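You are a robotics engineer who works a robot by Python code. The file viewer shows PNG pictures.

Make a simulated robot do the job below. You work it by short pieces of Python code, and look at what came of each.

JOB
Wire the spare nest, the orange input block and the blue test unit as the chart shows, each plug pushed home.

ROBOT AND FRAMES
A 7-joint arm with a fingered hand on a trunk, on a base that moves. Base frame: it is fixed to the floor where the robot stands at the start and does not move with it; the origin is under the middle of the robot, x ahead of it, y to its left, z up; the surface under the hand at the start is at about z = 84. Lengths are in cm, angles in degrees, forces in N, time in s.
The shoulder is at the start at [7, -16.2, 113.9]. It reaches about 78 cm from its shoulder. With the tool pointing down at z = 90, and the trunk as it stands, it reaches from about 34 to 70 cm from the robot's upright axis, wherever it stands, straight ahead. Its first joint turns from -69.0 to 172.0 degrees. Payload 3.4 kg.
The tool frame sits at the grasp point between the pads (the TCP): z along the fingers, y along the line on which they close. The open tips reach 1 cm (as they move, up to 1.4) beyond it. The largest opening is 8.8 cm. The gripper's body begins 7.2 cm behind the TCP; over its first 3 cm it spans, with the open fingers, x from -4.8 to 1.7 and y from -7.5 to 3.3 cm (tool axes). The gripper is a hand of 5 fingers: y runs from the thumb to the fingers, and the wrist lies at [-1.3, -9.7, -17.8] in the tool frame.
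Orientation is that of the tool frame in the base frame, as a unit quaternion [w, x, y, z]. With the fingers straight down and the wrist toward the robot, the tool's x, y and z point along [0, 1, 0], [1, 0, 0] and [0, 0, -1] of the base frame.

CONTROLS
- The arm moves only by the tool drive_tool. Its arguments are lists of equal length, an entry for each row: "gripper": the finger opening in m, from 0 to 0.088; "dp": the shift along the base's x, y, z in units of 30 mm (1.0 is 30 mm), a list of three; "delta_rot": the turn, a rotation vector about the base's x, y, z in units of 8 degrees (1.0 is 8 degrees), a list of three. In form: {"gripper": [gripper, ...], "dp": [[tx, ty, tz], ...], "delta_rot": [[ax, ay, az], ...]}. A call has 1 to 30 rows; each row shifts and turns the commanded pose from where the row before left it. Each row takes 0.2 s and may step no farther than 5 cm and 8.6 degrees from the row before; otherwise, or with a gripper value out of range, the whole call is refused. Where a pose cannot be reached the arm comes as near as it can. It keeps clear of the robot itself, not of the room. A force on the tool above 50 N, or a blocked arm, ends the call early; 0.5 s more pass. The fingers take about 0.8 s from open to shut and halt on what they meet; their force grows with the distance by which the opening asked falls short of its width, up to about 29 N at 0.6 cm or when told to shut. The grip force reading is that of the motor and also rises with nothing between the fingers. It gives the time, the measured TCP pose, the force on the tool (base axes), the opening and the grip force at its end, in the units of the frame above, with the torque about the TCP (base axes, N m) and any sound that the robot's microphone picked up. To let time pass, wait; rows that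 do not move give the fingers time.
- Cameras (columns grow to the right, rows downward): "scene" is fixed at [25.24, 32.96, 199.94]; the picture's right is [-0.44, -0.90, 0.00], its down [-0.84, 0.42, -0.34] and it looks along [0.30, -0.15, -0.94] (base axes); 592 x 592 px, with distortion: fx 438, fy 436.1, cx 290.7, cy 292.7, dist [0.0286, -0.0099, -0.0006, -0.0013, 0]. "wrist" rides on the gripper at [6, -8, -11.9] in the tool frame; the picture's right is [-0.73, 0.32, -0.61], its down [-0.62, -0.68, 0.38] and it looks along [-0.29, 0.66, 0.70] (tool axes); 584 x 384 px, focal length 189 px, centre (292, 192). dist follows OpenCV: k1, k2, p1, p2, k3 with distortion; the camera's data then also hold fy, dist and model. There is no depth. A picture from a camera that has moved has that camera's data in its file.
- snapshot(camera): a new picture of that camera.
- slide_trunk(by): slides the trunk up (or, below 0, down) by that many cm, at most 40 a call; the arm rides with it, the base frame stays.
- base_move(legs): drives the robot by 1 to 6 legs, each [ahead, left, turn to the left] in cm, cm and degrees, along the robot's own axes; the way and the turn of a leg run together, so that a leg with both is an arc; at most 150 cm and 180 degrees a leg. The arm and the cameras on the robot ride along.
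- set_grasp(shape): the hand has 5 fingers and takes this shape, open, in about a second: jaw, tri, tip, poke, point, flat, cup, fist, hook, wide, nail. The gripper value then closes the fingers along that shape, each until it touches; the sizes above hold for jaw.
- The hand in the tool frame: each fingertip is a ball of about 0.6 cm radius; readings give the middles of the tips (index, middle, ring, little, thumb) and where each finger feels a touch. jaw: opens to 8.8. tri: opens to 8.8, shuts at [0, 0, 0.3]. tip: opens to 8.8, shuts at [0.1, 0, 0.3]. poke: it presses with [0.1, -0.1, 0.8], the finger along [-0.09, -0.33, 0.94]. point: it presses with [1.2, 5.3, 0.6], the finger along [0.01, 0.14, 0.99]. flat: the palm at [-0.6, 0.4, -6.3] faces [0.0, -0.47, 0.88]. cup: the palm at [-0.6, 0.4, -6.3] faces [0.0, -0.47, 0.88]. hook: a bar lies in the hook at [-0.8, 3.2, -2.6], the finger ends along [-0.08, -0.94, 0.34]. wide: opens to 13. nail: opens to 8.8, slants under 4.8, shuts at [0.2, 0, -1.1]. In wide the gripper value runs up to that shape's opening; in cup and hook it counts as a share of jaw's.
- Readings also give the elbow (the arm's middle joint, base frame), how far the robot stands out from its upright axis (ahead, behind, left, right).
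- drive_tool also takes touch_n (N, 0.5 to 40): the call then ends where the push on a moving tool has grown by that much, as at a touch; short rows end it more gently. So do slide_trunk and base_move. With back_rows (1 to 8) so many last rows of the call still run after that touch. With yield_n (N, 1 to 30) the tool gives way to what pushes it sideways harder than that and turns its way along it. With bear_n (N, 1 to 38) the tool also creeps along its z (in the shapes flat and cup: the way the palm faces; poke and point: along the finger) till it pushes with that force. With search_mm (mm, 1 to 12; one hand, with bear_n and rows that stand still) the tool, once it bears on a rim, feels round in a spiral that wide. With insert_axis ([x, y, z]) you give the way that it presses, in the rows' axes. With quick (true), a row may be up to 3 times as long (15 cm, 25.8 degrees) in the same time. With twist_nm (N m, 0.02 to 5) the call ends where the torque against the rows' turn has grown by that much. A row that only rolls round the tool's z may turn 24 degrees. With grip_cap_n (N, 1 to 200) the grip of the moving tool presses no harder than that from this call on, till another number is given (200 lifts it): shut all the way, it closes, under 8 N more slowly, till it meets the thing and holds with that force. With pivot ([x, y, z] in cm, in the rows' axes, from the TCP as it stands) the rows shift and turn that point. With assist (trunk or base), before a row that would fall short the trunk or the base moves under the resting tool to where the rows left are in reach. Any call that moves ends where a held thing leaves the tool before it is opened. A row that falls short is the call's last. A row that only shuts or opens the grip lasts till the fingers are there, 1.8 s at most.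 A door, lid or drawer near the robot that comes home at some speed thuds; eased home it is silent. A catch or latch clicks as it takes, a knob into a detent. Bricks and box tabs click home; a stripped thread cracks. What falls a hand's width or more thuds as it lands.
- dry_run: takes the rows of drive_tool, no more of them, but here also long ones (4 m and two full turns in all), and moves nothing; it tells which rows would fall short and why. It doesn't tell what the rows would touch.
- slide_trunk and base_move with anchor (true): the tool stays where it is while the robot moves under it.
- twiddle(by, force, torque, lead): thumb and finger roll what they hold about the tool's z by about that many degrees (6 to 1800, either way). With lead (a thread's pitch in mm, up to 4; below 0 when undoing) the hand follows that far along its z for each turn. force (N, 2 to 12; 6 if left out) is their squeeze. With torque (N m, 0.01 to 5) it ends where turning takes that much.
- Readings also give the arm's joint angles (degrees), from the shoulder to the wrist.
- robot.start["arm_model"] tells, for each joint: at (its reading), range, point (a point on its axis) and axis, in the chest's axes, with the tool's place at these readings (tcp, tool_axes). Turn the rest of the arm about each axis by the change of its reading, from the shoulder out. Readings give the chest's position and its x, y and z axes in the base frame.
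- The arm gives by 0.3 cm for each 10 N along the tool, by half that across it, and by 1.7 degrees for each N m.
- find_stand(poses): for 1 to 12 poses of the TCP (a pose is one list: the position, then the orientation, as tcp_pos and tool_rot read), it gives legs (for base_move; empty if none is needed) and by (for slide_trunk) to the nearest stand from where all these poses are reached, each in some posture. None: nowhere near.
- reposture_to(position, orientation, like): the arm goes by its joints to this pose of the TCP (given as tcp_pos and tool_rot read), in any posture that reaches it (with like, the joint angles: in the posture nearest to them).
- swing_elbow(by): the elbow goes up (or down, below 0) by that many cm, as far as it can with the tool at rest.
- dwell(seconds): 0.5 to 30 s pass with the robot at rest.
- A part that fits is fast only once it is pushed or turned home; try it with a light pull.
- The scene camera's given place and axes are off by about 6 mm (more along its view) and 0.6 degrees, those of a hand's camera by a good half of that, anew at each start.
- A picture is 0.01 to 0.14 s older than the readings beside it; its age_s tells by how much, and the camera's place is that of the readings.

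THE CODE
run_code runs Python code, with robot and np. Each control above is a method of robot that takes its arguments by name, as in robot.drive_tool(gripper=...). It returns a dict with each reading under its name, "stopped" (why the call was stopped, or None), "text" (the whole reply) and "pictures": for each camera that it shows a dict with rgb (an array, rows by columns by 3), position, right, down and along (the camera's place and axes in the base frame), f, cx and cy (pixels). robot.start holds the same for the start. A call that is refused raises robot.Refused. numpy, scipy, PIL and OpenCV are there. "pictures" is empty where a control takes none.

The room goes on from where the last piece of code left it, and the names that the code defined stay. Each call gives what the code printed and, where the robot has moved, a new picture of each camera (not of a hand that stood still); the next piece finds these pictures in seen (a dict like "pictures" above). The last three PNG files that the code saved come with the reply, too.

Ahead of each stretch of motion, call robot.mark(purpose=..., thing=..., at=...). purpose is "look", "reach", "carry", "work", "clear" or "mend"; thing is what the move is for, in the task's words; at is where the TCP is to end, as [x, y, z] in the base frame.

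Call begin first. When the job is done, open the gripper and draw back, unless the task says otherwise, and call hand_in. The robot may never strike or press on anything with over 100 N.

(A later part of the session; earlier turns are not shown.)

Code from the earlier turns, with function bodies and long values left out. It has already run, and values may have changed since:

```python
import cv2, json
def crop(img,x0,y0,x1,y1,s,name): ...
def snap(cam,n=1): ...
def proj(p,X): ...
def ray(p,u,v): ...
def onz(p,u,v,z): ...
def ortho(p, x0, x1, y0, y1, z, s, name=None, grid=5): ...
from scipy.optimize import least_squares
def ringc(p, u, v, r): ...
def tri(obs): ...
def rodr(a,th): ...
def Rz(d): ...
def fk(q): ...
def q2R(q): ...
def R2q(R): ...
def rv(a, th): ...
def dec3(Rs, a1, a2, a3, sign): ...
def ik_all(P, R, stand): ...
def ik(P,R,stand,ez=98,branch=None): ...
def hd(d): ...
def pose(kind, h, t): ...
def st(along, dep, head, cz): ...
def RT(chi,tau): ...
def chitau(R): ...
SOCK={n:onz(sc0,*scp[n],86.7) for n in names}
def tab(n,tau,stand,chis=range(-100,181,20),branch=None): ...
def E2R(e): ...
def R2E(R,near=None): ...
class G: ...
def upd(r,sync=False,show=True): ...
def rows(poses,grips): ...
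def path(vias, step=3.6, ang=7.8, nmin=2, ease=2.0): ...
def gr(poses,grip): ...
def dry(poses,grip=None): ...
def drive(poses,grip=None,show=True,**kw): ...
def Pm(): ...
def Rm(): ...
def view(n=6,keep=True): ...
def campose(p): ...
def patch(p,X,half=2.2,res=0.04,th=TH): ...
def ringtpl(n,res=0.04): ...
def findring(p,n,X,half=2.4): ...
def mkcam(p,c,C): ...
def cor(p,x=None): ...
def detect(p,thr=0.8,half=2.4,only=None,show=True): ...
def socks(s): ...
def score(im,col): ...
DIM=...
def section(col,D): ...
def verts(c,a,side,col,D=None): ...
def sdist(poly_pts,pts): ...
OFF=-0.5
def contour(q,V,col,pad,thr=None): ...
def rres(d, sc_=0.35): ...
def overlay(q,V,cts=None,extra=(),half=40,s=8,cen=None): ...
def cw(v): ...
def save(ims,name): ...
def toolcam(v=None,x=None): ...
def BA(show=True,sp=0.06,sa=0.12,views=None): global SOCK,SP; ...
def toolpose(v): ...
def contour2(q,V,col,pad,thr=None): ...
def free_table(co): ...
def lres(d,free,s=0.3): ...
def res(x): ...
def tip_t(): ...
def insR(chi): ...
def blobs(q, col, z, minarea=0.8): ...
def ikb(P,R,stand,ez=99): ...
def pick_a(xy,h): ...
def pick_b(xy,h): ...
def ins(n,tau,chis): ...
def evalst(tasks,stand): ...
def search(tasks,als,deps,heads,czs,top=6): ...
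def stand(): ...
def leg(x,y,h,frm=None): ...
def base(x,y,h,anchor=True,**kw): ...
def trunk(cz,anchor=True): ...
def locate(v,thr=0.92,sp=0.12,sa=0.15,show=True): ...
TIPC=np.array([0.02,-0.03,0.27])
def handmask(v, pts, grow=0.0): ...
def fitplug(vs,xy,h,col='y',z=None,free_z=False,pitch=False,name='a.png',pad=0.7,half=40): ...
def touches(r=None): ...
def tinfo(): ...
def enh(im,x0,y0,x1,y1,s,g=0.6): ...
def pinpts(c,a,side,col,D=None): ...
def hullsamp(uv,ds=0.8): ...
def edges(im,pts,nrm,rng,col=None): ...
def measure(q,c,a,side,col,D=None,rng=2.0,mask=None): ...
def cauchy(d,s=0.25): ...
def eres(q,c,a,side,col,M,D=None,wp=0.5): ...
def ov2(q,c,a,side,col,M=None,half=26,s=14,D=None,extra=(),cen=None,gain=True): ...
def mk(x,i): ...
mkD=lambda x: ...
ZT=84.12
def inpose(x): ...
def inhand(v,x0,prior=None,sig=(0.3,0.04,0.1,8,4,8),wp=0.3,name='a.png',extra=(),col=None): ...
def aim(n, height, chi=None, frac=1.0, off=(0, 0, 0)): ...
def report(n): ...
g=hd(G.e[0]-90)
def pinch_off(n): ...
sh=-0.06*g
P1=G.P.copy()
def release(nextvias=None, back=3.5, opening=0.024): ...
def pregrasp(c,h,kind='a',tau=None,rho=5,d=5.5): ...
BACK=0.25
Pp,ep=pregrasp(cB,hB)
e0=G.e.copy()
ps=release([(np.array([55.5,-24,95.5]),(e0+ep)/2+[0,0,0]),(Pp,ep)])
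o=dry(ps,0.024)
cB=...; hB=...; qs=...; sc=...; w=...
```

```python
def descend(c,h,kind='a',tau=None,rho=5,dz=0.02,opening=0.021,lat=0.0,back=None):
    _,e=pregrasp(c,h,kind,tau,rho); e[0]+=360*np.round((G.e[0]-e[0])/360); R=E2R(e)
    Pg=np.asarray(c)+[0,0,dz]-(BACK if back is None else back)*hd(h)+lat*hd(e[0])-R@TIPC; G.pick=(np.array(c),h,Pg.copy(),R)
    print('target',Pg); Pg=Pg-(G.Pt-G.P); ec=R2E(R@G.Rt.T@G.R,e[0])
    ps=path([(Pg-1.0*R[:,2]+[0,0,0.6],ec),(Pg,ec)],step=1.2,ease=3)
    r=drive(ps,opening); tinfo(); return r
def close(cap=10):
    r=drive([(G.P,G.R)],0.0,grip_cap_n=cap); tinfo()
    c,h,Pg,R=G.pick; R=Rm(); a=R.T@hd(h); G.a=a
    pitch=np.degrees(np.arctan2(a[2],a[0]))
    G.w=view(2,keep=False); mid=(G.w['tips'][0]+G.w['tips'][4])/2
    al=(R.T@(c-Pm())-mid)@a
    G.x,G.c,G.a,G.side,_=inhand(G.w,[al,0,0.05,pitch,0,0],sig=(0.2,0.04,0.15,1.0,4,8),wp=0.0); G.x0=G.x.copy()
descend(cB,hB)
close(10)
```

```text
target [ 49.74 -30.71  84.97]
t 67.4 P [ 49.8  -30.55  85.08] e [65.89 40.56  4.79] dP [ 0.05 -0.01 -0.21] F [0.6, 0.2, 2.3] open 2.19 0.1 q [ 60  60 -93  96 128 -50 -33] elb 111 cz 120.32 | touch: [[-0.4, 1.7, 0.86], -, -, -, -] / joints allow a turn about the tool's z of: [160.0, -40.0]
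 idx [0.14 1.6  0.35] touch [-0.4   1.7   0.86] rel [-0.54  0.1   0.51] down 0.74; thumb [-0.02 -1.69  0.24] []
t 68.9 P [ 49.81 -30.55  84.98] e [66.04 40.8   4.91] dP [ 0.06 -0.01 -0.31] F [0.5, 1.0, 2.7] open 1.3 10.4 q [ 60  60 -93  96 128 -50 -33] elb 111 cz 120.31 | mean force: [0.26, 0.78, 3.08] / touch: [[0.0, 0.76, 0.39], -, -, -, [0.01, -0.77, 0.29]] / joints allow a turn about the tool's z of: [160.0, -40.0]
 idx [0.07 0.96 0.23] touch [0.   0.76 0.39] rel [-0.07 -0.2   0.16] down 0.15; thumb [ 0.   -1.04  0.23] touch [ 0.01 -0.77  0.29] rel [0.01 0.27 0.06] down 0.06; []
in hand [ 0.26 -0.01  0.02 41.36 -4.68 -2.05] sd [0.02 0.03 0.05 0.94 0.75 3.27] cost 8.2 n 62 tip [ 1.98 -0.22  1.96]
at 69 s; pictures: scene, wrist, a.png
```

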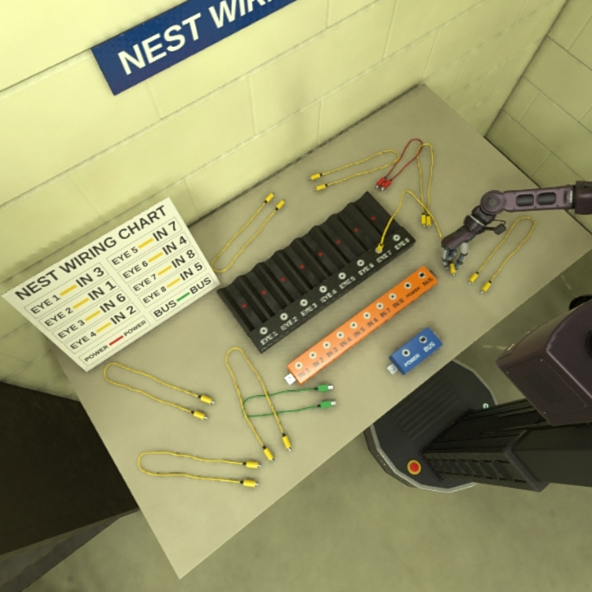

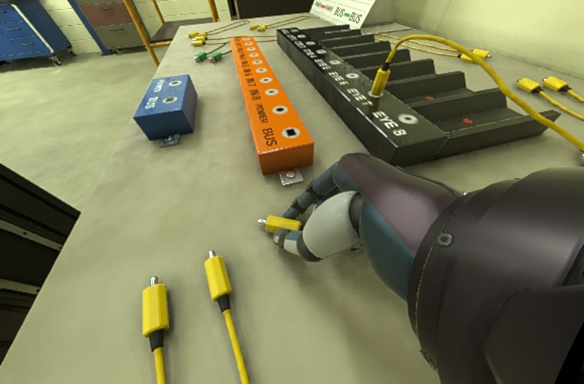

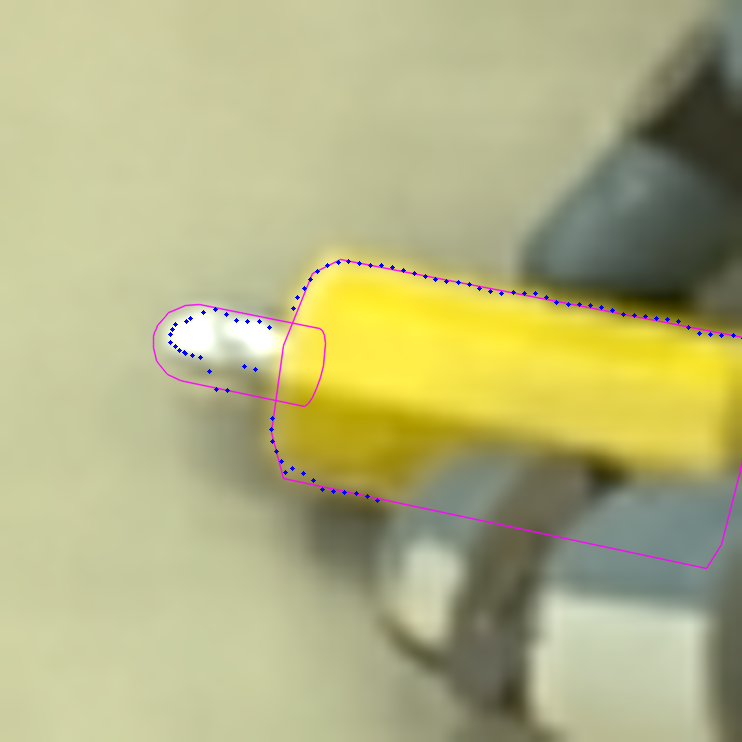

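```python
robot.mark(purpose='carry',thing='yellow lead, plug to IN 8',at=(SOCK['I8']+[0,0,1.8]).tolist())
r=drive(path([(G.P+[0,0.3,2.8],G.e+[2,-3,0])],step=1.2),0.0); tinfo()
G.w=view(2,keep=False); G.x,G.c,G.a,G.side,_=inhand(G.w,G.x,sig=(0.2,0.04,0.15,3.0,4,8),wp=0.0)
```

```text
t 70.3 P [ 49.82 -30.27  87.82] e [68.29 37.71  5.03] dP [ 0.07 -0.03 -0.27] F [-0.1, 1.4, -0.3] open 1.05 4.7 q [ 64  62 -92 101 124 -51 -28] elb 112 cz 120.31 | touch: [[0.01, 0.75, 0.34], -, -, -, [-0.18, -0.59, 0.41]] / joints allow a turn about the tool's z of: [160.0, -50.0]
 idx [0.09 1.05 0.29] touch [0.01 0.75 0.34] rel [-0.08 -0.3   0.05] down 0.06; thumb [ 0.   -1.04  0.23] touch [-0.18 -0.59  0.41] rel [-0.18  0.45  0.18] down 0.29; []
in hand [ 0.26  0.    0.14 41.53 -4.91  7.77] sd [0.02 0.03 0.05 2.39 1.69 1.94] cost 10.7 n 60 tip [ 1.9  -0.17  2.09]
at 70 s; pictures: scene, wrist, a.png
```

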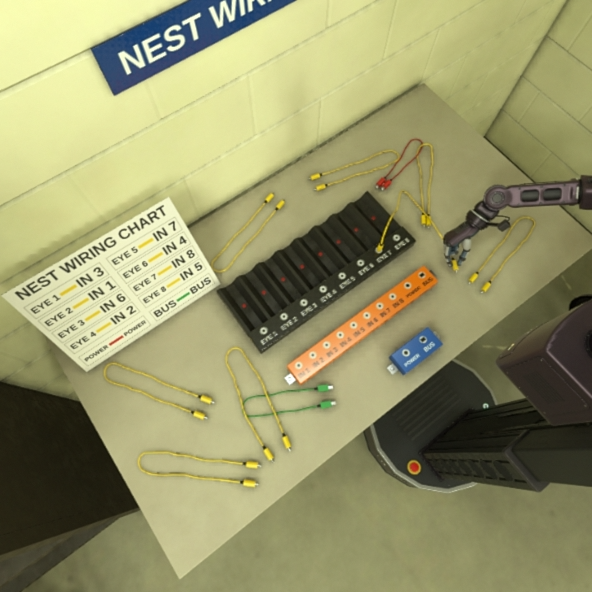

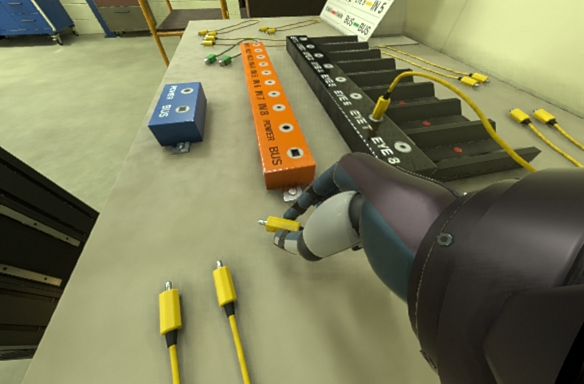

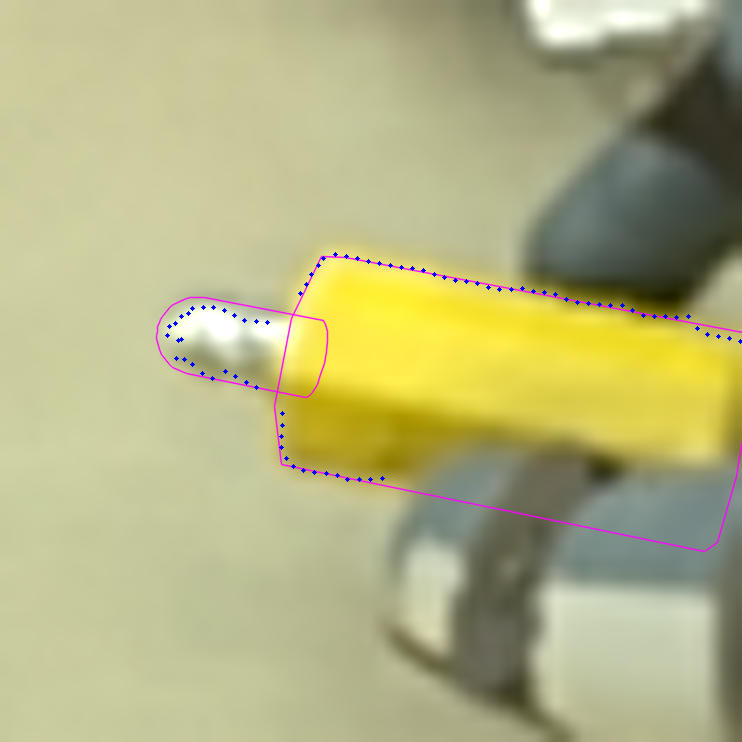

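```python
wa=G.w; r=robot.dwell(seconds=1.0); upd(r); tinfo()
G.w=view(3,keep=False); G.x,G.c,G.a,G.side,_=inhand(G.w,G.x,sig=(0.2,0.04,0.15,3.0,4,8),wp=0.0,name=None)
def flow(a,b,box):
    x0,y0,x1,y1=box; A=np.asarray(a['rgb'],np.float32).mean(2); B=np.asarray(b['rgb'],np.float32).mean(2)
    A=cv2.GaussianBlur(A,(0,0),0.7);B=cv2.GaussianBlur(B,(0,0),0.7); gy,gx=np.gradient((A+B)/2); s=np.s_[y0:y1,x0:x1]
    return np.linalg.lstsq(np.c_[gx[s].ravel(),gy[s].ravel(),np.ones(gx[s].size)],(A-B)[s].ravel(),rcond=None)[0][:2]
print('front',flow(wa,G.w,(258,213,274,233)),'thumb',flow(wa,G.w,(272,235,295,250)),'index',flow(wa,G.w,(281,203,298,215)))
save([enh(wa['rgb'],250,200,305,250,14,1.0),enh(G.w['rgb'],250,200,305,250,14,1.0)],'a.png')
```

```text
t 71.4 P [ 49.83 -30.26  87.8 ] e [68.29 37.71  5.03] dP [ 0.08 -0.02 -0.29] F [-0.4, -0.6, 0.4] open 1.05 4.4 q [ 64  62 -92 101 124 -51 -28] elb 112 cz 120.31 | mean force: [-0.26, 0.46, 0.14] / touch: [[0.0, 0.72, 0.36], -, -, -, [-0.13, -0.67, 0.4]]
 idx [0.09 1.05 0.29] touch [0.   0.72 0.36] rel [-0.09 -0.33  0.07] down 0.08; thumb [ 0.   -1.04  0.23] touch [-0.13 -0.67  0.4 ] rel [-0.13  0.37  0.17] down 0.25; []
in hand [ 0.25  0.01  0.14 41.1  -5.35  9.78] sd [0.02 0.03 0.05 2.37 1.66 1.75] cost 8.5 n 59 tip [ 1.91 -0.18  2.07]
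front [ 0.01 -0.06] thumb [ 0.   -0.01] index [ 0.01 -0.05]
at 71 s; pictures: scene, wrist, a.png
```

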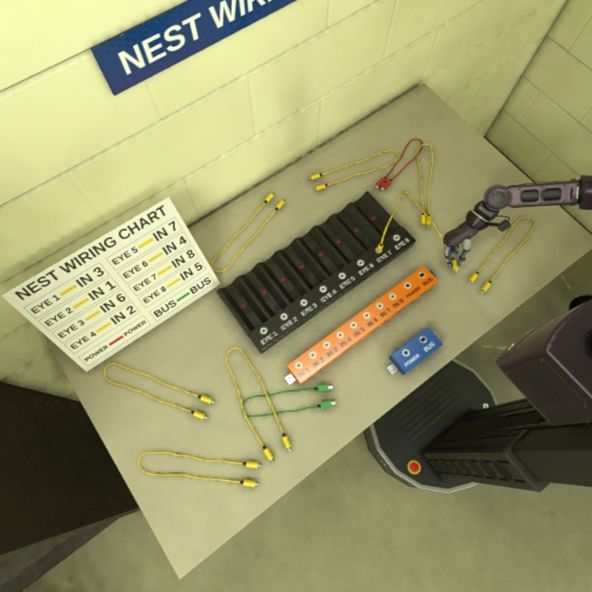

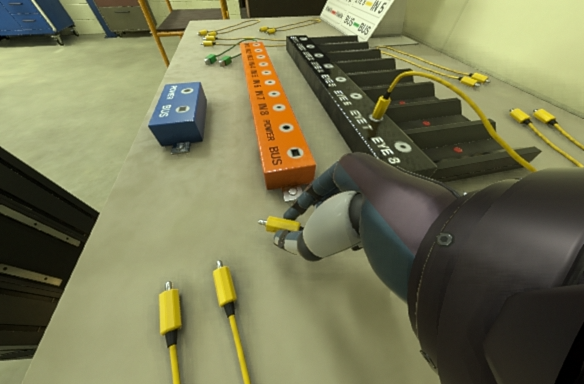

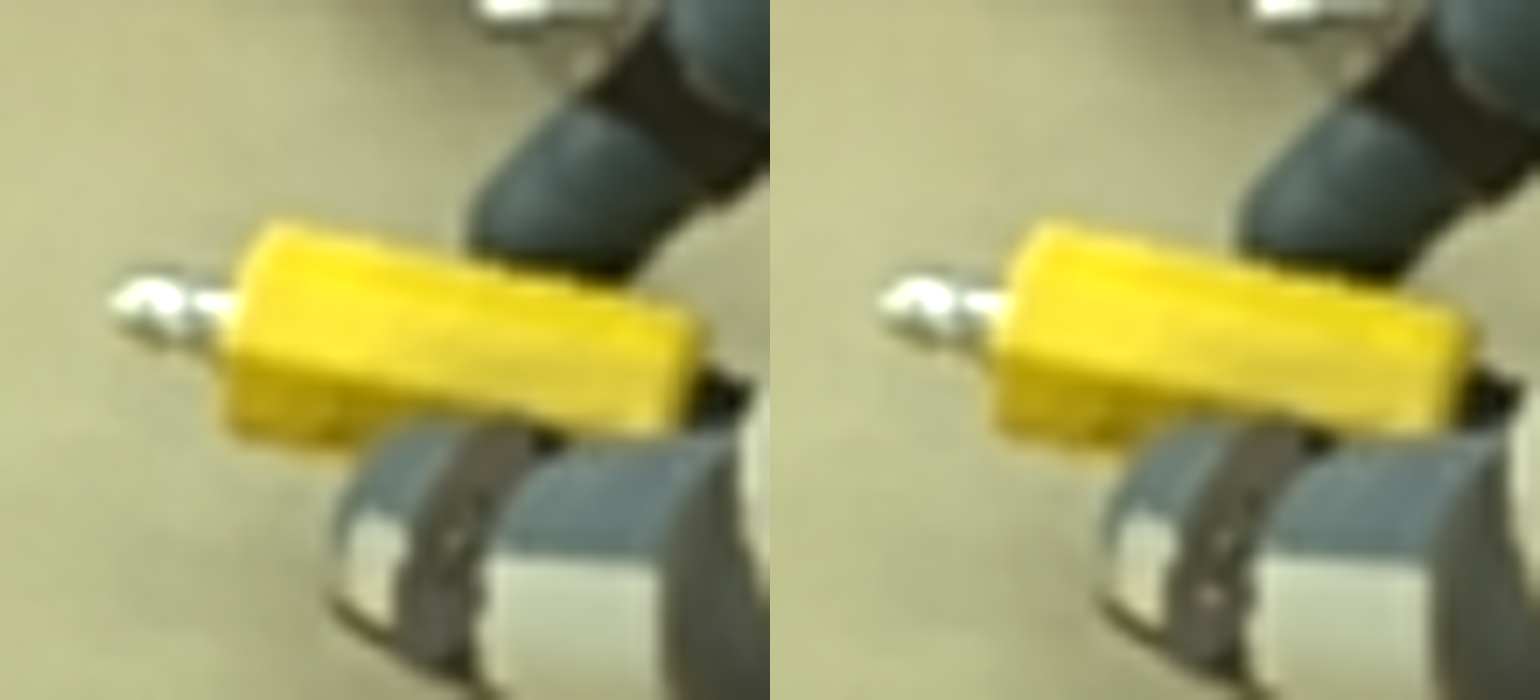

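```python
def carry_path(n,chi,height=1.2,pre=7,vias=None,zmid=95.5):
    Ri=insR(chi); ei=R2E(Ri,chi); ei[0]+=360*np.round((chi-ei[0])/360); ei[1]+=pre*np.sign(ei[1]); Ri=E2R(ei)
    Ph=SOCK[n]+[0,0,height]-Ri@G.c+[0,0,DIM[G.col]['L']/2+DIM[G.col]['pin']]-(Pm()-G.P)
    P0=G.P.copy(); e0=G.e.copy(); v=[]
    if P0[2]<86.5: v.append((P0+[0,0,3.2]+0.04*(Ph-P0)*[1,1,0],e0+(ei-e0)*0.05))
    v+= vias(P0,e0,Ph,ei) if vias else [((P0+Ph)/2*[1,1,0]+[0,0,zmid],(e0+ei)/2)]
    v+=[(Ph+[0,0,2.0],ei+(e0-ei)*0.04),(Ph,ei)]
    return path(v)
def hover(n,wp=0.4,prior=None,sig=(0.1,0.04,0.06,9,4,8),nsnap=6):
    w=view(nsnap); G.w=w; locate(w); pr=G.x.copy() if prior is None else np.array(prior,float); best=None
    for dp in(0,-9*np.sign(G.x0[3]-90)*-1,):
        x0=pr.copy(); x0[3]+=dp
        o=inhand(w,x0,prior=pr,sig=sig,wp=wp,extra=[G.Rt.T@(SOCK[n]-G.Pt)],name=None)
        if best is None or G.cost<best[0]: best=(G.cost,o)
    G.x,G.c,G.a,G.side,im=best[1]; save([im],'a.png'); return report(n)
def inhand(v,x0,prior=None,sig=(0.3,0.04,0.1,8,4,8),wp=0.3,name='a.png',extra=(),col=None):
    col=col or G.col; q=toolcam(v); tips=v['tips']; G.mid=(tips[0]+tips[4])/2+[0,0.04,0]
    mask=lambda p:handmask(v,p,0.10)&~((p[:,1]<proj(q,G.mid)[1]-1)&(p[:,0]<299)&G.topfree)
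    x=np.array(x0,float); prior=x.copy() if prior is None else np.array(prior,float); sig=np.array(sig)
    for rng in(3.0,2.2,1.5,1.1,1.1):
        M=measure(q,*inpose(x),col,None,rng,mask); s=0.25 if rng<2 else 0.8
        def f(x):
            c,a,side=inpose(x); o=[M[1]*cauchy(sdist(proj(q,verts(c,a,side,col))+OFF,M[0]),s)/0.3]
            if len(M[2]): o.append(wp*M[3]*cauchy(sdist(proj(q,pinpts(c,a,side,col))+OFF,M[2]),s)/0.3)
            return np.concatenate(o+[(x-prior)/sig])
        o=least_squares(f,x,x_scale=[1,1,1,30,30,30]); x=o.x
    c,a,side=inpose(x); sd=np.sqrt(np.diag(np.linalg.inv(o.jac.T@o.jac))); G.cost=o.cost/max(1,(M[1]**2).sum())
    print('in hand',x,'sd',sd[3:5],'cost %.2f n %d'%(G.cost,len(M[0])),'tip',c+a*(DIM[col]['L']/2+DIM[col]['pin']))
    im=ov2(q,c,a,side,col,M,extra=extra)
    if name: save([im],name)
    return x,c,a,side,im
def ok(ps,grip=None):
    o=dry(ps,grip); t=o['text'].split('\nfingertips')[0]; print(len(ps),'rows:',t); return t.startswith('every row is in reach')
ps=carry_path('I8',110)
if ok(ps):
    r=drive(ps,0.0); tinfo(); hover('I8')
```

```text
16 rows: every row is in reach
t 75.0 P [ 48.75 -10.13  91.18] e [110.07 -55.66  -5.49] dP [ 0.04 -0.1  -0.29] F [0.4, -0.2, -1.0] open 1.04 4.3 q [  55   38 -100  132  -13  -47    9] elb 105 cz 120.01 | touch: [[0.06, 0.7, 0.42], -, -, -, [-0.08, -0.68, 0.28]] / joints allow a turn about the tool's z of: [150.0, -120.0]
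 idx [0.1  1.06 0.38] touch [0.06 0.7  0.42] rel [-0.04 -0.36  0.04] down 0.02; thumb [ 0.   -1.04  0.23] touch [-0.08 -0.68  0.28] rel [-0.08  0.36  0.05] down -0.07; []
located by 1 rms 0.00 dx [ 0.07  0.02  0.02 -0.    0.03 -0.01] true-cmd [ 0.07 -0.16 -0.35] [-0.02  0.06 -0.06] true-read [ 0.04 -0.06 -0.06]
in hand [ 0.28  0.01  0.17 36.9  -1.74 16.21] sd [1.98 1.28] cost 0.35 n 63 tip [ 2.05 -0.02  2.02]
in hand [ 0.28  0.01  0.18 36.6  -1.69 16.26] sd [1.89 1.18] cost 0.33 n 63 tip [ 2.05 -0.01  2.02]
tip-socket [0.08 0.08 1.08] lean [1.03 4.33] camera z 92.1
at 75 s; pictures: scene, wrist, a.png
```

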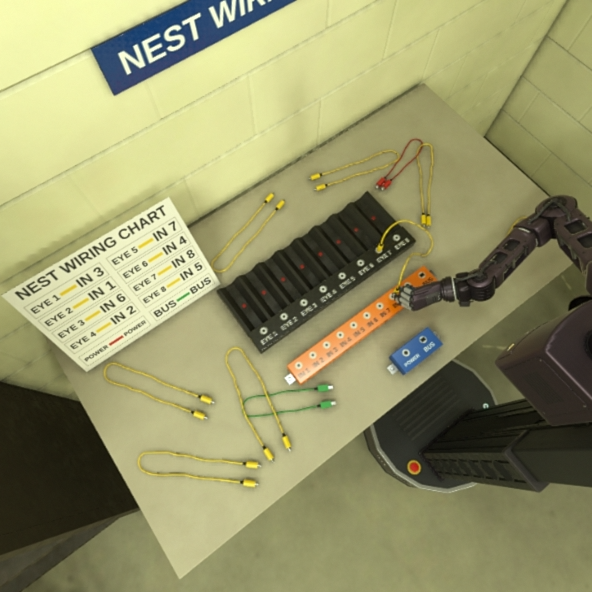

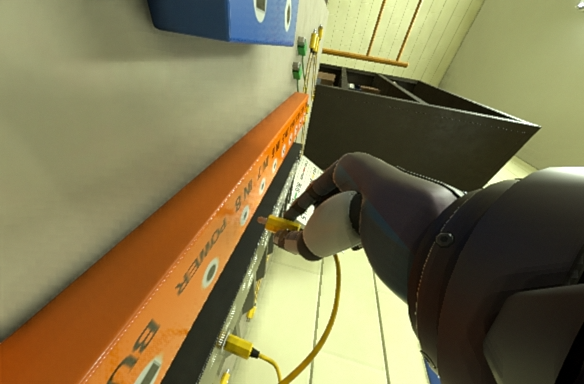

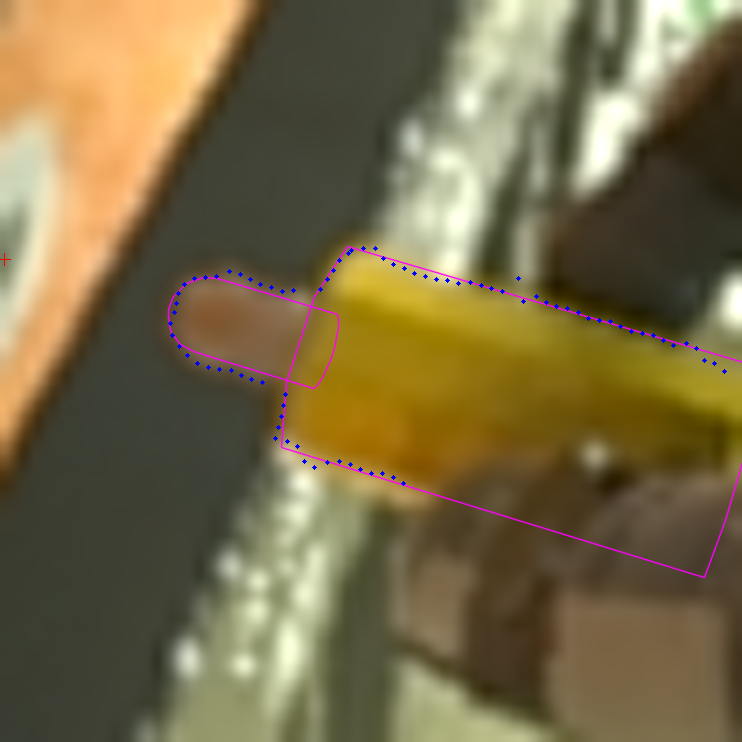

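```python
DIM['y']['pr']=0.28
def relocate(thr=0.8):
    locate(G.w,thr=thr); print(list(G.w['obs']))
relocate(); report('I8')
def enter(n,frac=1.0,off=(0,0,0),depth=0.6,chi=None):
    d=report(n); P1,e1=aim(n,0.3,frac=frac,off=off,chi=chi); R1=E2R(e1); bias=G.Pt-Pm()
    ps=path([(P1+[0,0,0.15],e1)],step=0.4,ang=3.5,ease=0,nmin=1)+[(P1-[0,0,z],R1) for z in np.arange(0.0,0.3+depth,0.11)]
    robot.mark(purpose='work',thing=G.thing,at=(P1-[0,0,1.3]).tolist())
    r=drive(ps,0.0,touch_n=2.0); tinfo()
    t=Pm()+bias+Rm()@tip_t()-SOCK[n]; print('tip at',t); G.tipd=t; G.bias=bias
    G.w2=view(3,keep=False); return r
def show2(box=(240,195,305,250)): save([enh(G.w2['rgb'],*box,13,0.8)],'b.png')
G.thing='yellow lead, plug into IN 8'
enter('I8'); show2()
```

```text
located by 3 rms 0.15 dx [ 0.06  0.03 -0.01  0.05  0.13  0.04] true-cmd [ 0.05 -0.18 -0.33] [ 0.06  0.03 -0.17] true-read [ 0.02 -0.08 -0.04]
['I7', 'I8', 'OP']
tip-socket [0.06 0.07 1.1 ] lean [1.01 4.44] camera z 92.1
tip-socket [0.06 0.07 1.1 ] lean [1.01 4.44] camera z 92.1
t 77.9 P [48.69 -9.89 89.7 ] e [109.73 -53.06  -1.37] dP [0. 0. 0.] F [0.1, 0.1, 1.8] open 0.84 5.2 q [  57   36 -102  131   -8  -50    6] elb 105 cz 120.01 | touch: [[0.03, 0.68, 0.38], -, -, -, [-0.09, -0.68, 0.29]] / joints allow a turn about the tool's z of: [150.0, -120.0] / stopped in row 11: the force on the tool changed by as much as was asked; the commanded pose now lies on the row's line, as far along as the tool got
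STOPPED: stopped in row 11: the force on the tool changed by as much as was asked; the commanded pose now lies on the row's line, as far along as the tool got
 idx [-0.03  1.12  0.27] touch [0.03 0.68 0.38] rel [ 0.06 -0.44  0.11] down 0.12; thumb [-0.1  -1.    0.18] touch [-0.09 -0.68  0.29] rel [0.01 0.32 0.11] down 0.07; []
tip at [-0.06  0.07 -0.41]
at 78 s; pictures: scene, wrist, b.png
```

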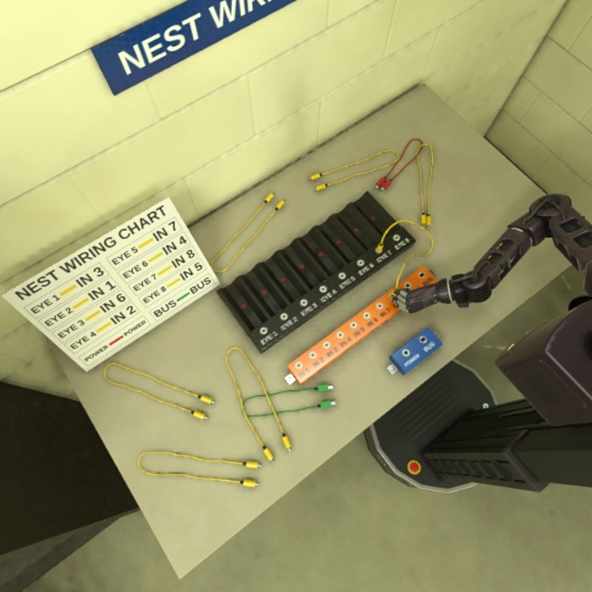

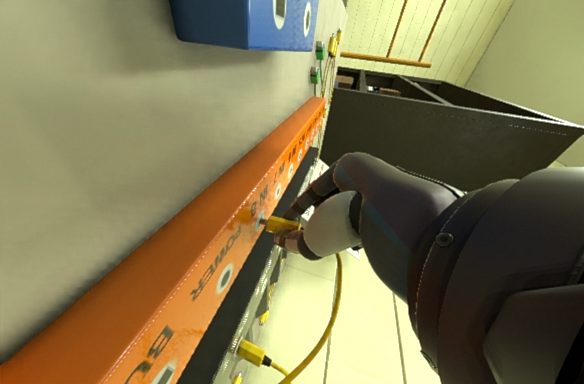

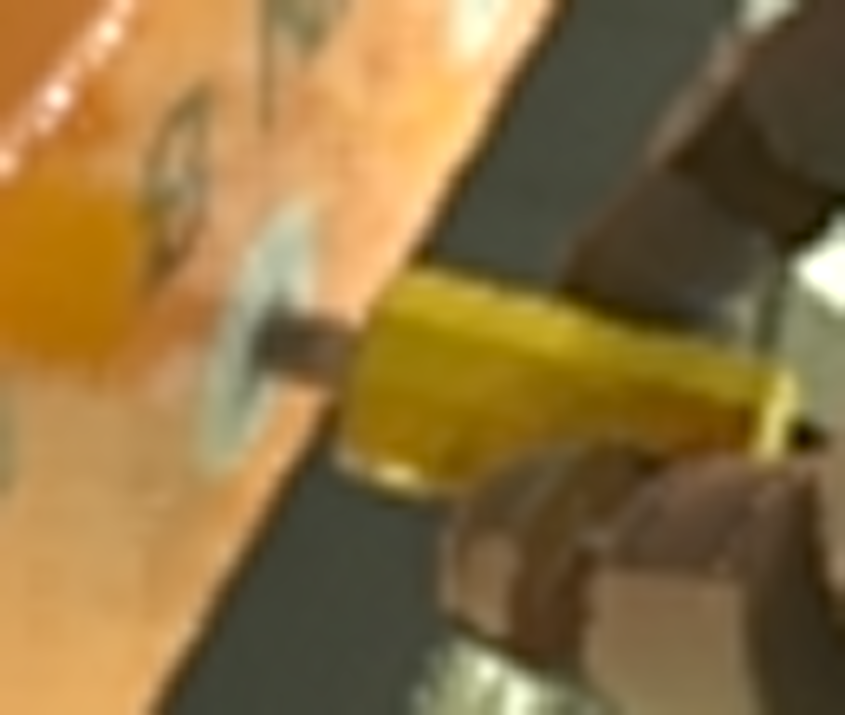

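```python
def pinch_off(n):
    f=np.array(G.r['fingertips']); m=(f[0]+f[4])/2+[0,0.04,0]
    X=Pm()+getattr(G,'bias',0)+Rm()@m; d=X-SOCK[n]; chi=R2E(Rm())[0]; F=np.array(G.r.get('mean force',G.r['wrist_force']))
    print('pinch-socket: g %.2f y %.2f z %.2f'%(d@hd(chi-90),d@hd(chi),d[2]),'force g %.1f y %.1f z %.1f'%(F@hd(chi-90),F@hd(chi),F[2])); return d
def push(n,dz=1.35,ly=-0.22,lg=-0.03,cap=20):
    P1=G.P.copy(); y=hd(G.e[0]); g=hd(G.e[0]-90); sh=ly*y+lg*g; G.Pin=P1; G.sh=sh
    ks=[0,0,0.1,0.3,0.5,0.7,0.87,1,1,1]
    r=drive([(P1-[0,0,dz*k]+sh*min(1,k*1.4),G.R) for k in ks],0.0,grip_cap_n=cap); tinfo(); pinch_off(n)
    G.w2=view(2,keep=False); G.snap='snap' in r['text'] or 'click' in r['text']; return r
pinch_off('I8'); push('I8'); show2()
```

```text
pinch-socket: g -0.19 y 0.13 z 2.36 force g 0.1 y 0.1 z 1.8
t 80.1 P [ 48.6  -10.09  88.95] e [110.   -53.55  -1.8 ] dP [-0.14  0.02  0.6 ] F [-2.9, 2.1, 12.8] open 0.7 20.1 q [  56   36 -102  130  -10  -48    6] elb 104 cz 120.07 | mean force: [-2.82, 2.02, 12.6] / touch: [[-0.04, 0.84, 0.4], -, -, -, [-0.41, -0.4, 0.23]] / joints allow a turn about the tool's z of: [150.0, -110.0]
 idx [0.13 1.04 0.24] touch [-0.04  0.84  0.4 ] rel [-0.17 -0.2   0.16] down -0.04; thumb [-0.44 -0.67  0.09] touch [-0.41 -0.4   0.23] rel [0.03 0.27 0.14] down 0.10; []
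pinch-socket: g -0.34 y 0.10 z 1.72 force g -2.0 y 2.9 z 12.6
at 80 s; pictures: scene, wrist, b.png
```

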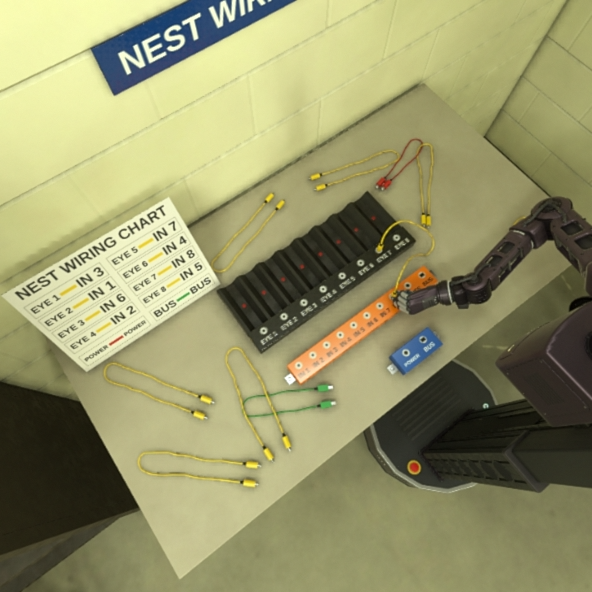

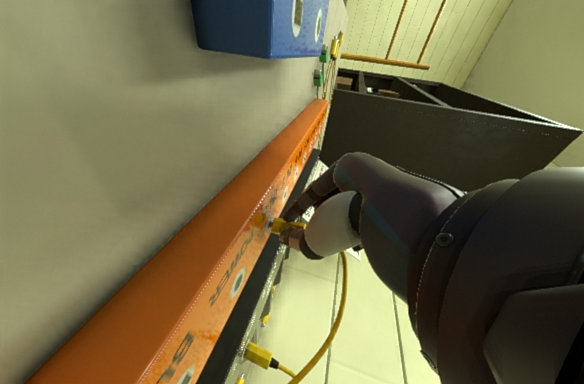

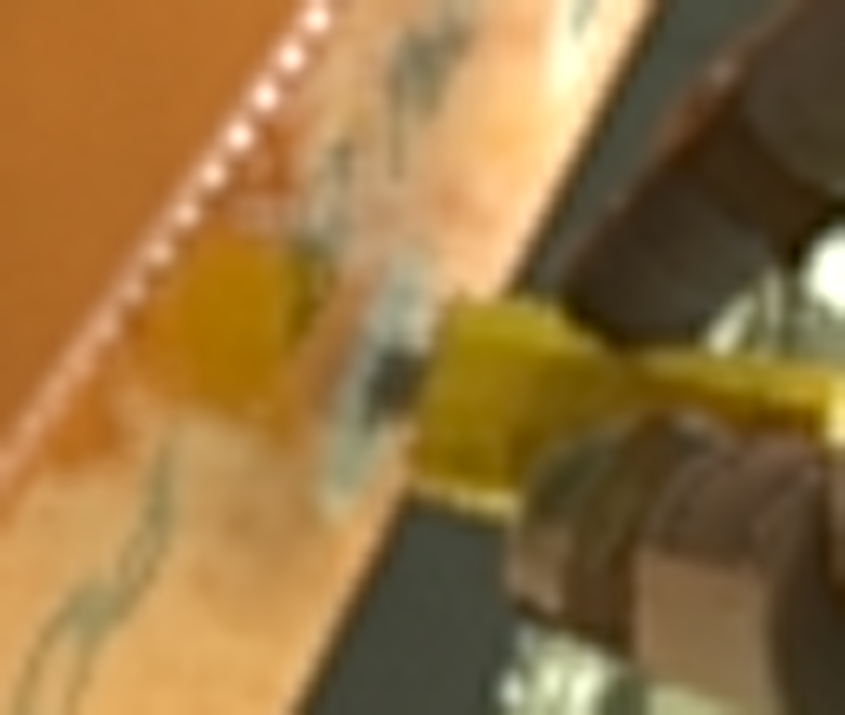

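```python
def nudge(n,dg=0,dy=0,dz=0,hold=2,**kw):
    P1=G.P.copy(); sh=dg*hd(G.e[0]-90)+dy*hd(G.e[0])+[0,0,dz]
    r=drive([(P1+sh*k,G.R) for k in [0.5,1]+[1]*hold],0.0,**kw); tinfo(); pinch_off(n); G.w2=view(2,keep=False); G.snap='snap' in r['text'] or 'click' in r['text']; return r
nudge('I8',dg=0.17,dy=-0.15,dz=-0.3); show2()
```

```text
t 81.0 P [ 48.63 -10.15  88.57] e [110.14 -53.41  -1.88] dP [-0.32  0.04  0.52] F [-6.0, -0.8, 10.5] open 0.7 20.0 q [  55   36 -102  129  -10  -47    7] elb 105 cz 120.07 | mean force: [-4.02, 0.75, 11.26] / touch: [[0.01, 0.78, 0.4], -, -, -, [-0.29, -0.35, 0.35]] / joints allow a turn about the tool's z of: [150.0, -110.0] / heard: snap
 idx [0.13 1.04 0.24] touch [0.01 0.78 0.4 ] rel [-0.12 -0.26  0.16] down 0.01; thumb [-0.15 -0.77  0.13] touch [-0.29 -0.35  0.35] rel [-0.14  0.42  0.22] down 0.00; []
pinch-socket: g -0.40 y -0.01 z 1.21 force g -3.5 y 2.1 z 11.3
at 81 s; pictures: scene, wrist, b.png
```

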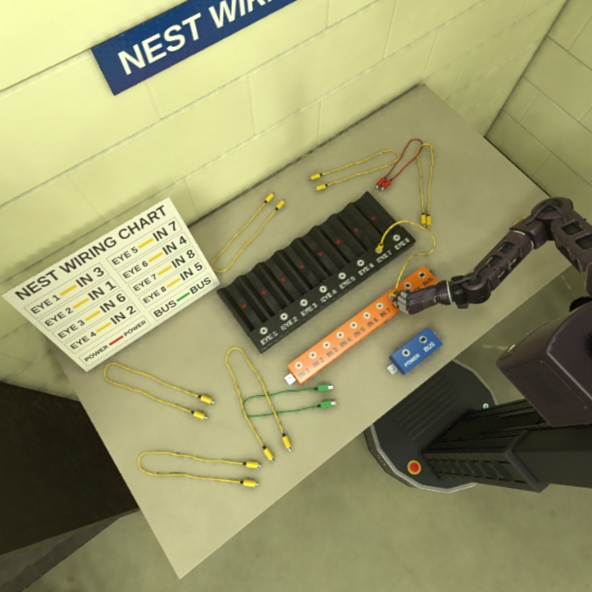

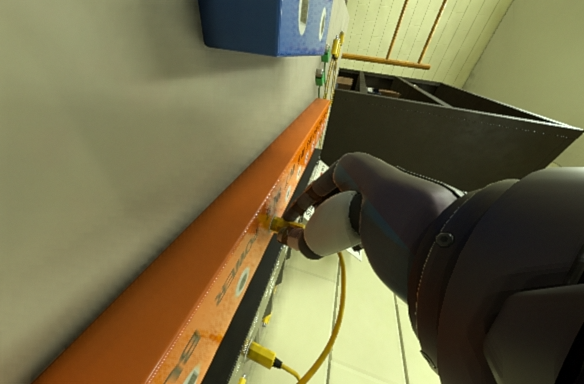

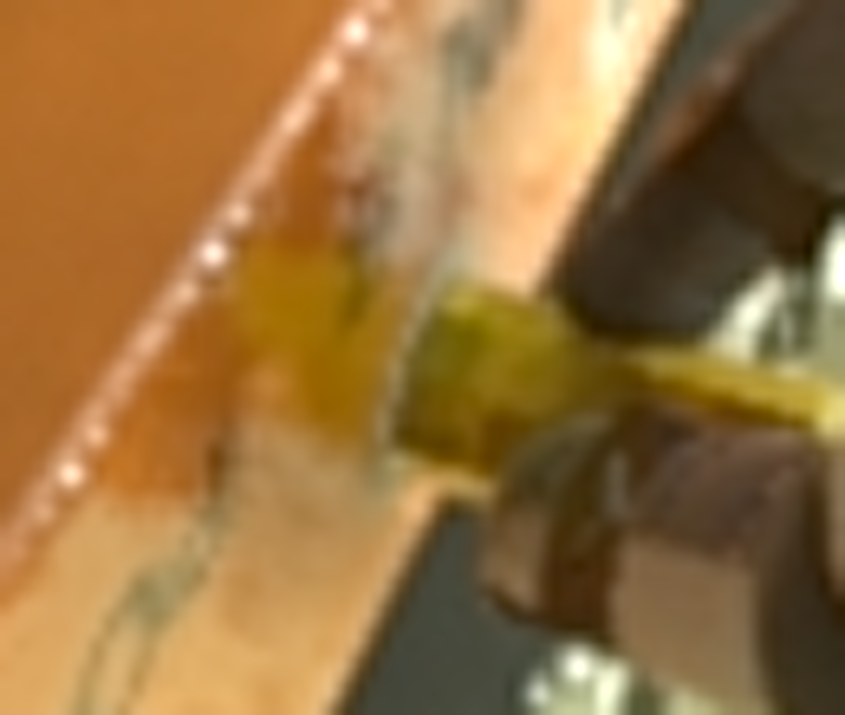

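```python
def tug(n,target=-2.5):
    F=np.array(G.r.get('mean force',G.r['wrist_force'])); up=(F[2]-target)/15.5; side=np.r_[F[:2],0]/22
    P1=G.P.copy(); r=drive([(P1+(side+[0,0,up])*k,G.R) for k in(0.4,0.8,1,1,1)],0.0); pinch_off(n); return r
tug('I8')
sc=snap('scene',2); qs=cor(sc)
c1,h1=fitplug([qs],(44.5,-34.2),112,name=None)
Pp,ep=pregrasp(c1,h1,rho=1.5); e0=G.e.copy()
ps=release([(np.array([45,-23,95.5]),(e0+ep)/2),(Pp,ep)])
if ok(ps,0.022) and G.r['mean force'][2]<0.5:
    robot.mark(purpose='reach',thing='second yellow lead, plug for EYE 8',at=c1.tolist())
    r=drive(ps,0.022)
    w=view(4); locate(w); sc=snap('scene',2); qs=cor(sc); c1,h1=fitplug([cw(w)],c1,h1)
    ortho(qs,35,90,-62,-5,ZT+.64,20,'b.png',grid=5);
```

```text
t 82.5 P [ 48.5  -10.17  88.93] e [109.88 -52.81  -1.46] dP [-0.26 -0.01 -0.01] F [-5.3, -0.2, -0.9] open 0.63 19.4 q [  56   36 -102  130   -9  -48    6] elb 105 cz 120.08 | mean force: [-4.86, 0.74, -0.3] / touch: [[-0.21, 0.68, 0.72], -, -, -, [-0.03, -0.46, 0.71]] / joints allow a turn about the tool's z of: [150.0, -120.0]
pinch-socket: g -0.69 y 0.04 z 1.40 force g -4.3 y 2.3 z -0.3
plug [ 44.5  -34.2   84.76] heading 112.0 pitch 0.0 rms 0.00
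22 rows: would fall short: row 6, 7, 8, 9, 10, 11, 12, 13, 14, 15, 17 (row 6: joint 4 at its end (1 is at the shoulder); short by 1.8 cm and 8.0 degrees; another posture of the arm reaches the last pose; with assist the robot looks for a place from which the rows are in reach)
at 83 s; pictures: scene, wrist
```

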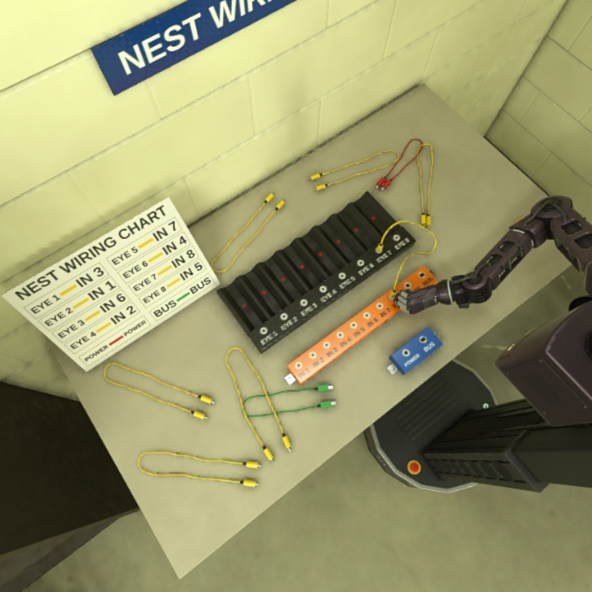

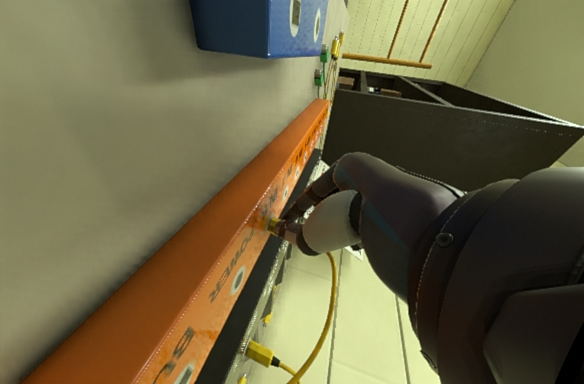

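```python
def margins(ps,s=None,every=1):
    s=s or stand(); return np.array([ikb(P,R,s)[0] for P,R in ps[::every]])
print(margins(ps).round())
best=[]
for mx in(45,48,51):
  for my in(-20,-24):
    for fc in(0.3,0.5,0.7):
      for ft in(0.3,0.5,0.7):
        mid=(np.array([mx,my,94.5]),e0+(ep-e0)*[fc,ft,.5])
        P0=G.P.copy(); p_=path([(P0-1.5*G.R[:,2]+[0,0,1.5],e0+[0,0,0]),mid,(Pp,ep)]); best.append((margins(p_,every=2).min(),mx,my,fc,ft))
best.sort(reverse=True); print(best[:5])
for s in[(12,-23,10,120),(6,-23,10,120),(4,-24,10,120),(6,-23,10,124),(12,-23,10,126)]:
    T={'L8a':pick_a((44.4,-34.1),112),'L8b':pick_a((40.5,-35.7),112),'L8b2':pick_a((40.5,-35.7),155),'E8':ins('E8',-55,(100,)),'E8x':ins('E8',-55,(125,)),'I5':ins('I5',-55,(110,))}
    print(s,{k:int(v) for k,v in evalst(T,s).items()},margins(ps,s).min().round())
```

```text
[15. 14. 12.  7.  0. -3. -5. -6. -1. -1. -0. -6. -5. -4. -3. -1.  2.  6. 10. 15. 18. 20.]
[(np.float64(6.009862384135033), 51, -20, 0.3, 0.7), (np.float64(5.4508550242262), 51, -20, 0.5, 0.7), (np.float64(5.325344191963154), 51, -24, 0.3, 0.7), (np.float64(5.279903928353917), 51, -20, 0.3, 0.5), (np.float64(5.160197581807836), 48, -20, 0.3, 0.7)]
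(12, -23, 10, 120) {'L8a': 18, 'L8b': 15, 'L8b2': 32, 'E8': 31, 'E8x': 45, 'I5': 22} -6.0
(6, -23, 10, 120) {'L8a': 28, 'L8b': 23, 'L8b2': 28, 'E8': 45, 'E8x': 42, 'I5': 33} 5.0
(4, -24, 10, 120) {'L8a': 31, 'L8b': 25, 'L8b2': 27, 'E8': 51, 'E8x': 39, 'I5': 32} 9.0
(6, -23, 10, 124) {'L8a': 35, 'L8b': 30, 'L8b2': 29, 'E8': 51, 'E8x': 36, 'I5': 33} 8.0
(12, -23, 10, 126) {'L8a': 30, 'L8b': 26, 'L8b2': 35, 'E8': 40, 'E8x': 43, 'I5': 31} -0.0
at 83 s; pictures: none, as the robot has not moved
```

```python
robot.mark(purpose='clear',thing='yellow lead in IN 8',at=(G.P-1.8*G.R[:,2]+[0,0,1.2]).tolist())
P0=G.P.copy(); z=G.R[:,2]
ps=[(P0-[0,0,0.05],G.R),(P0-0.2*z,G.R),(P0-0.9*z+[0,0,0.3],G.R),(P0-1.6*z+[0,0,0.9],G.R),(P0-1.8*z+[0,0,1.2],G.R)]
if ok(ps,0.022):
    drive(ps,0.022)
    robot.mark(purpose='reach',thing='second yellow lead, plug for EYE 8',at=c1.tolist())
    base(4,-24,10,anchor=False)
    e0=G.e.copy(); P0=G.P.copy(); print(P0)
    ps=path([(np.array([43,-24,95.0]),(e0+ep)/2),(Pp,ep)]); print(margins(ps).round())
    if ok(ps,0.022):
        r=drive(ps,0.022)
        w=view(4); locate(w); sc=snap('scene',2); qs=cor(sc); c1,h1=fitplug([cw(w)],c1,h1)
        ortho(qs,35,90,-62,-5,ZT+.64,20,'b.png',grid=5);
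```

```text
5 rows: every row is in reach
t 85.3 P [ 47.57 -10.67  91.4 ] e [110.04 -53.03  -1.21] dP [ 0.15 -0.    0.18] F [0.8, 0.6, 0.6] open 2.17 0.1 q [  58   37 -102  136   -6  -53    5] elb 105 cz 120.05 | joints allow a turn about the tool's z of: [150.0, -120.0]
t 86.8 P [ 39.57 -12.06  91.37] e [109.78 -53.13  -1.2 ] dP [0. 0. 0.] F [0.5, -0.8, 0.7] open 2.17 0.1 q [  58   37 -102  136   -6  -53    5] elb 105 cz 120.09 | 
stand [  3.9 -23.9  10.  120.1] [3.96, -23.51, 10.1] None
[ 39.57 -12.06  91.37]
[ 7.  5.  4.  3.  3.  3.  4.  5.  6.  8. 10. 12. 15. 17. 20. 24. 28. 31. 32.]
19 rows: every row is in reach
t 91.6 P [ 46.19 -37.89  88.96] e [22.03 41.16  1.41] dP [ 0.04  0.01 -0.14] F [-0.8, -0.4, -0.3] open 2.17 0.0 q [ 45  81 -79 112 121 -18  -6] elb 115 cz 119.96 | joints allow a turn about the tool's z of: [0.0, 0.0]
located by 5 rms 0.03 dx [-0.15 -0.03  0.01  0.01  0.03 -0.01] true-cmd [-0.02 -0.05 -0.11] [ 0.01  0.11 -0.05] true-read [-0.06 -0.06  0.02]
plug [ 44.31 -34.05  84.76] heading 112.0 pitch -0.0 rms 0.24
at 92 s; pictures: scene, wrist, a.png, b.png
```

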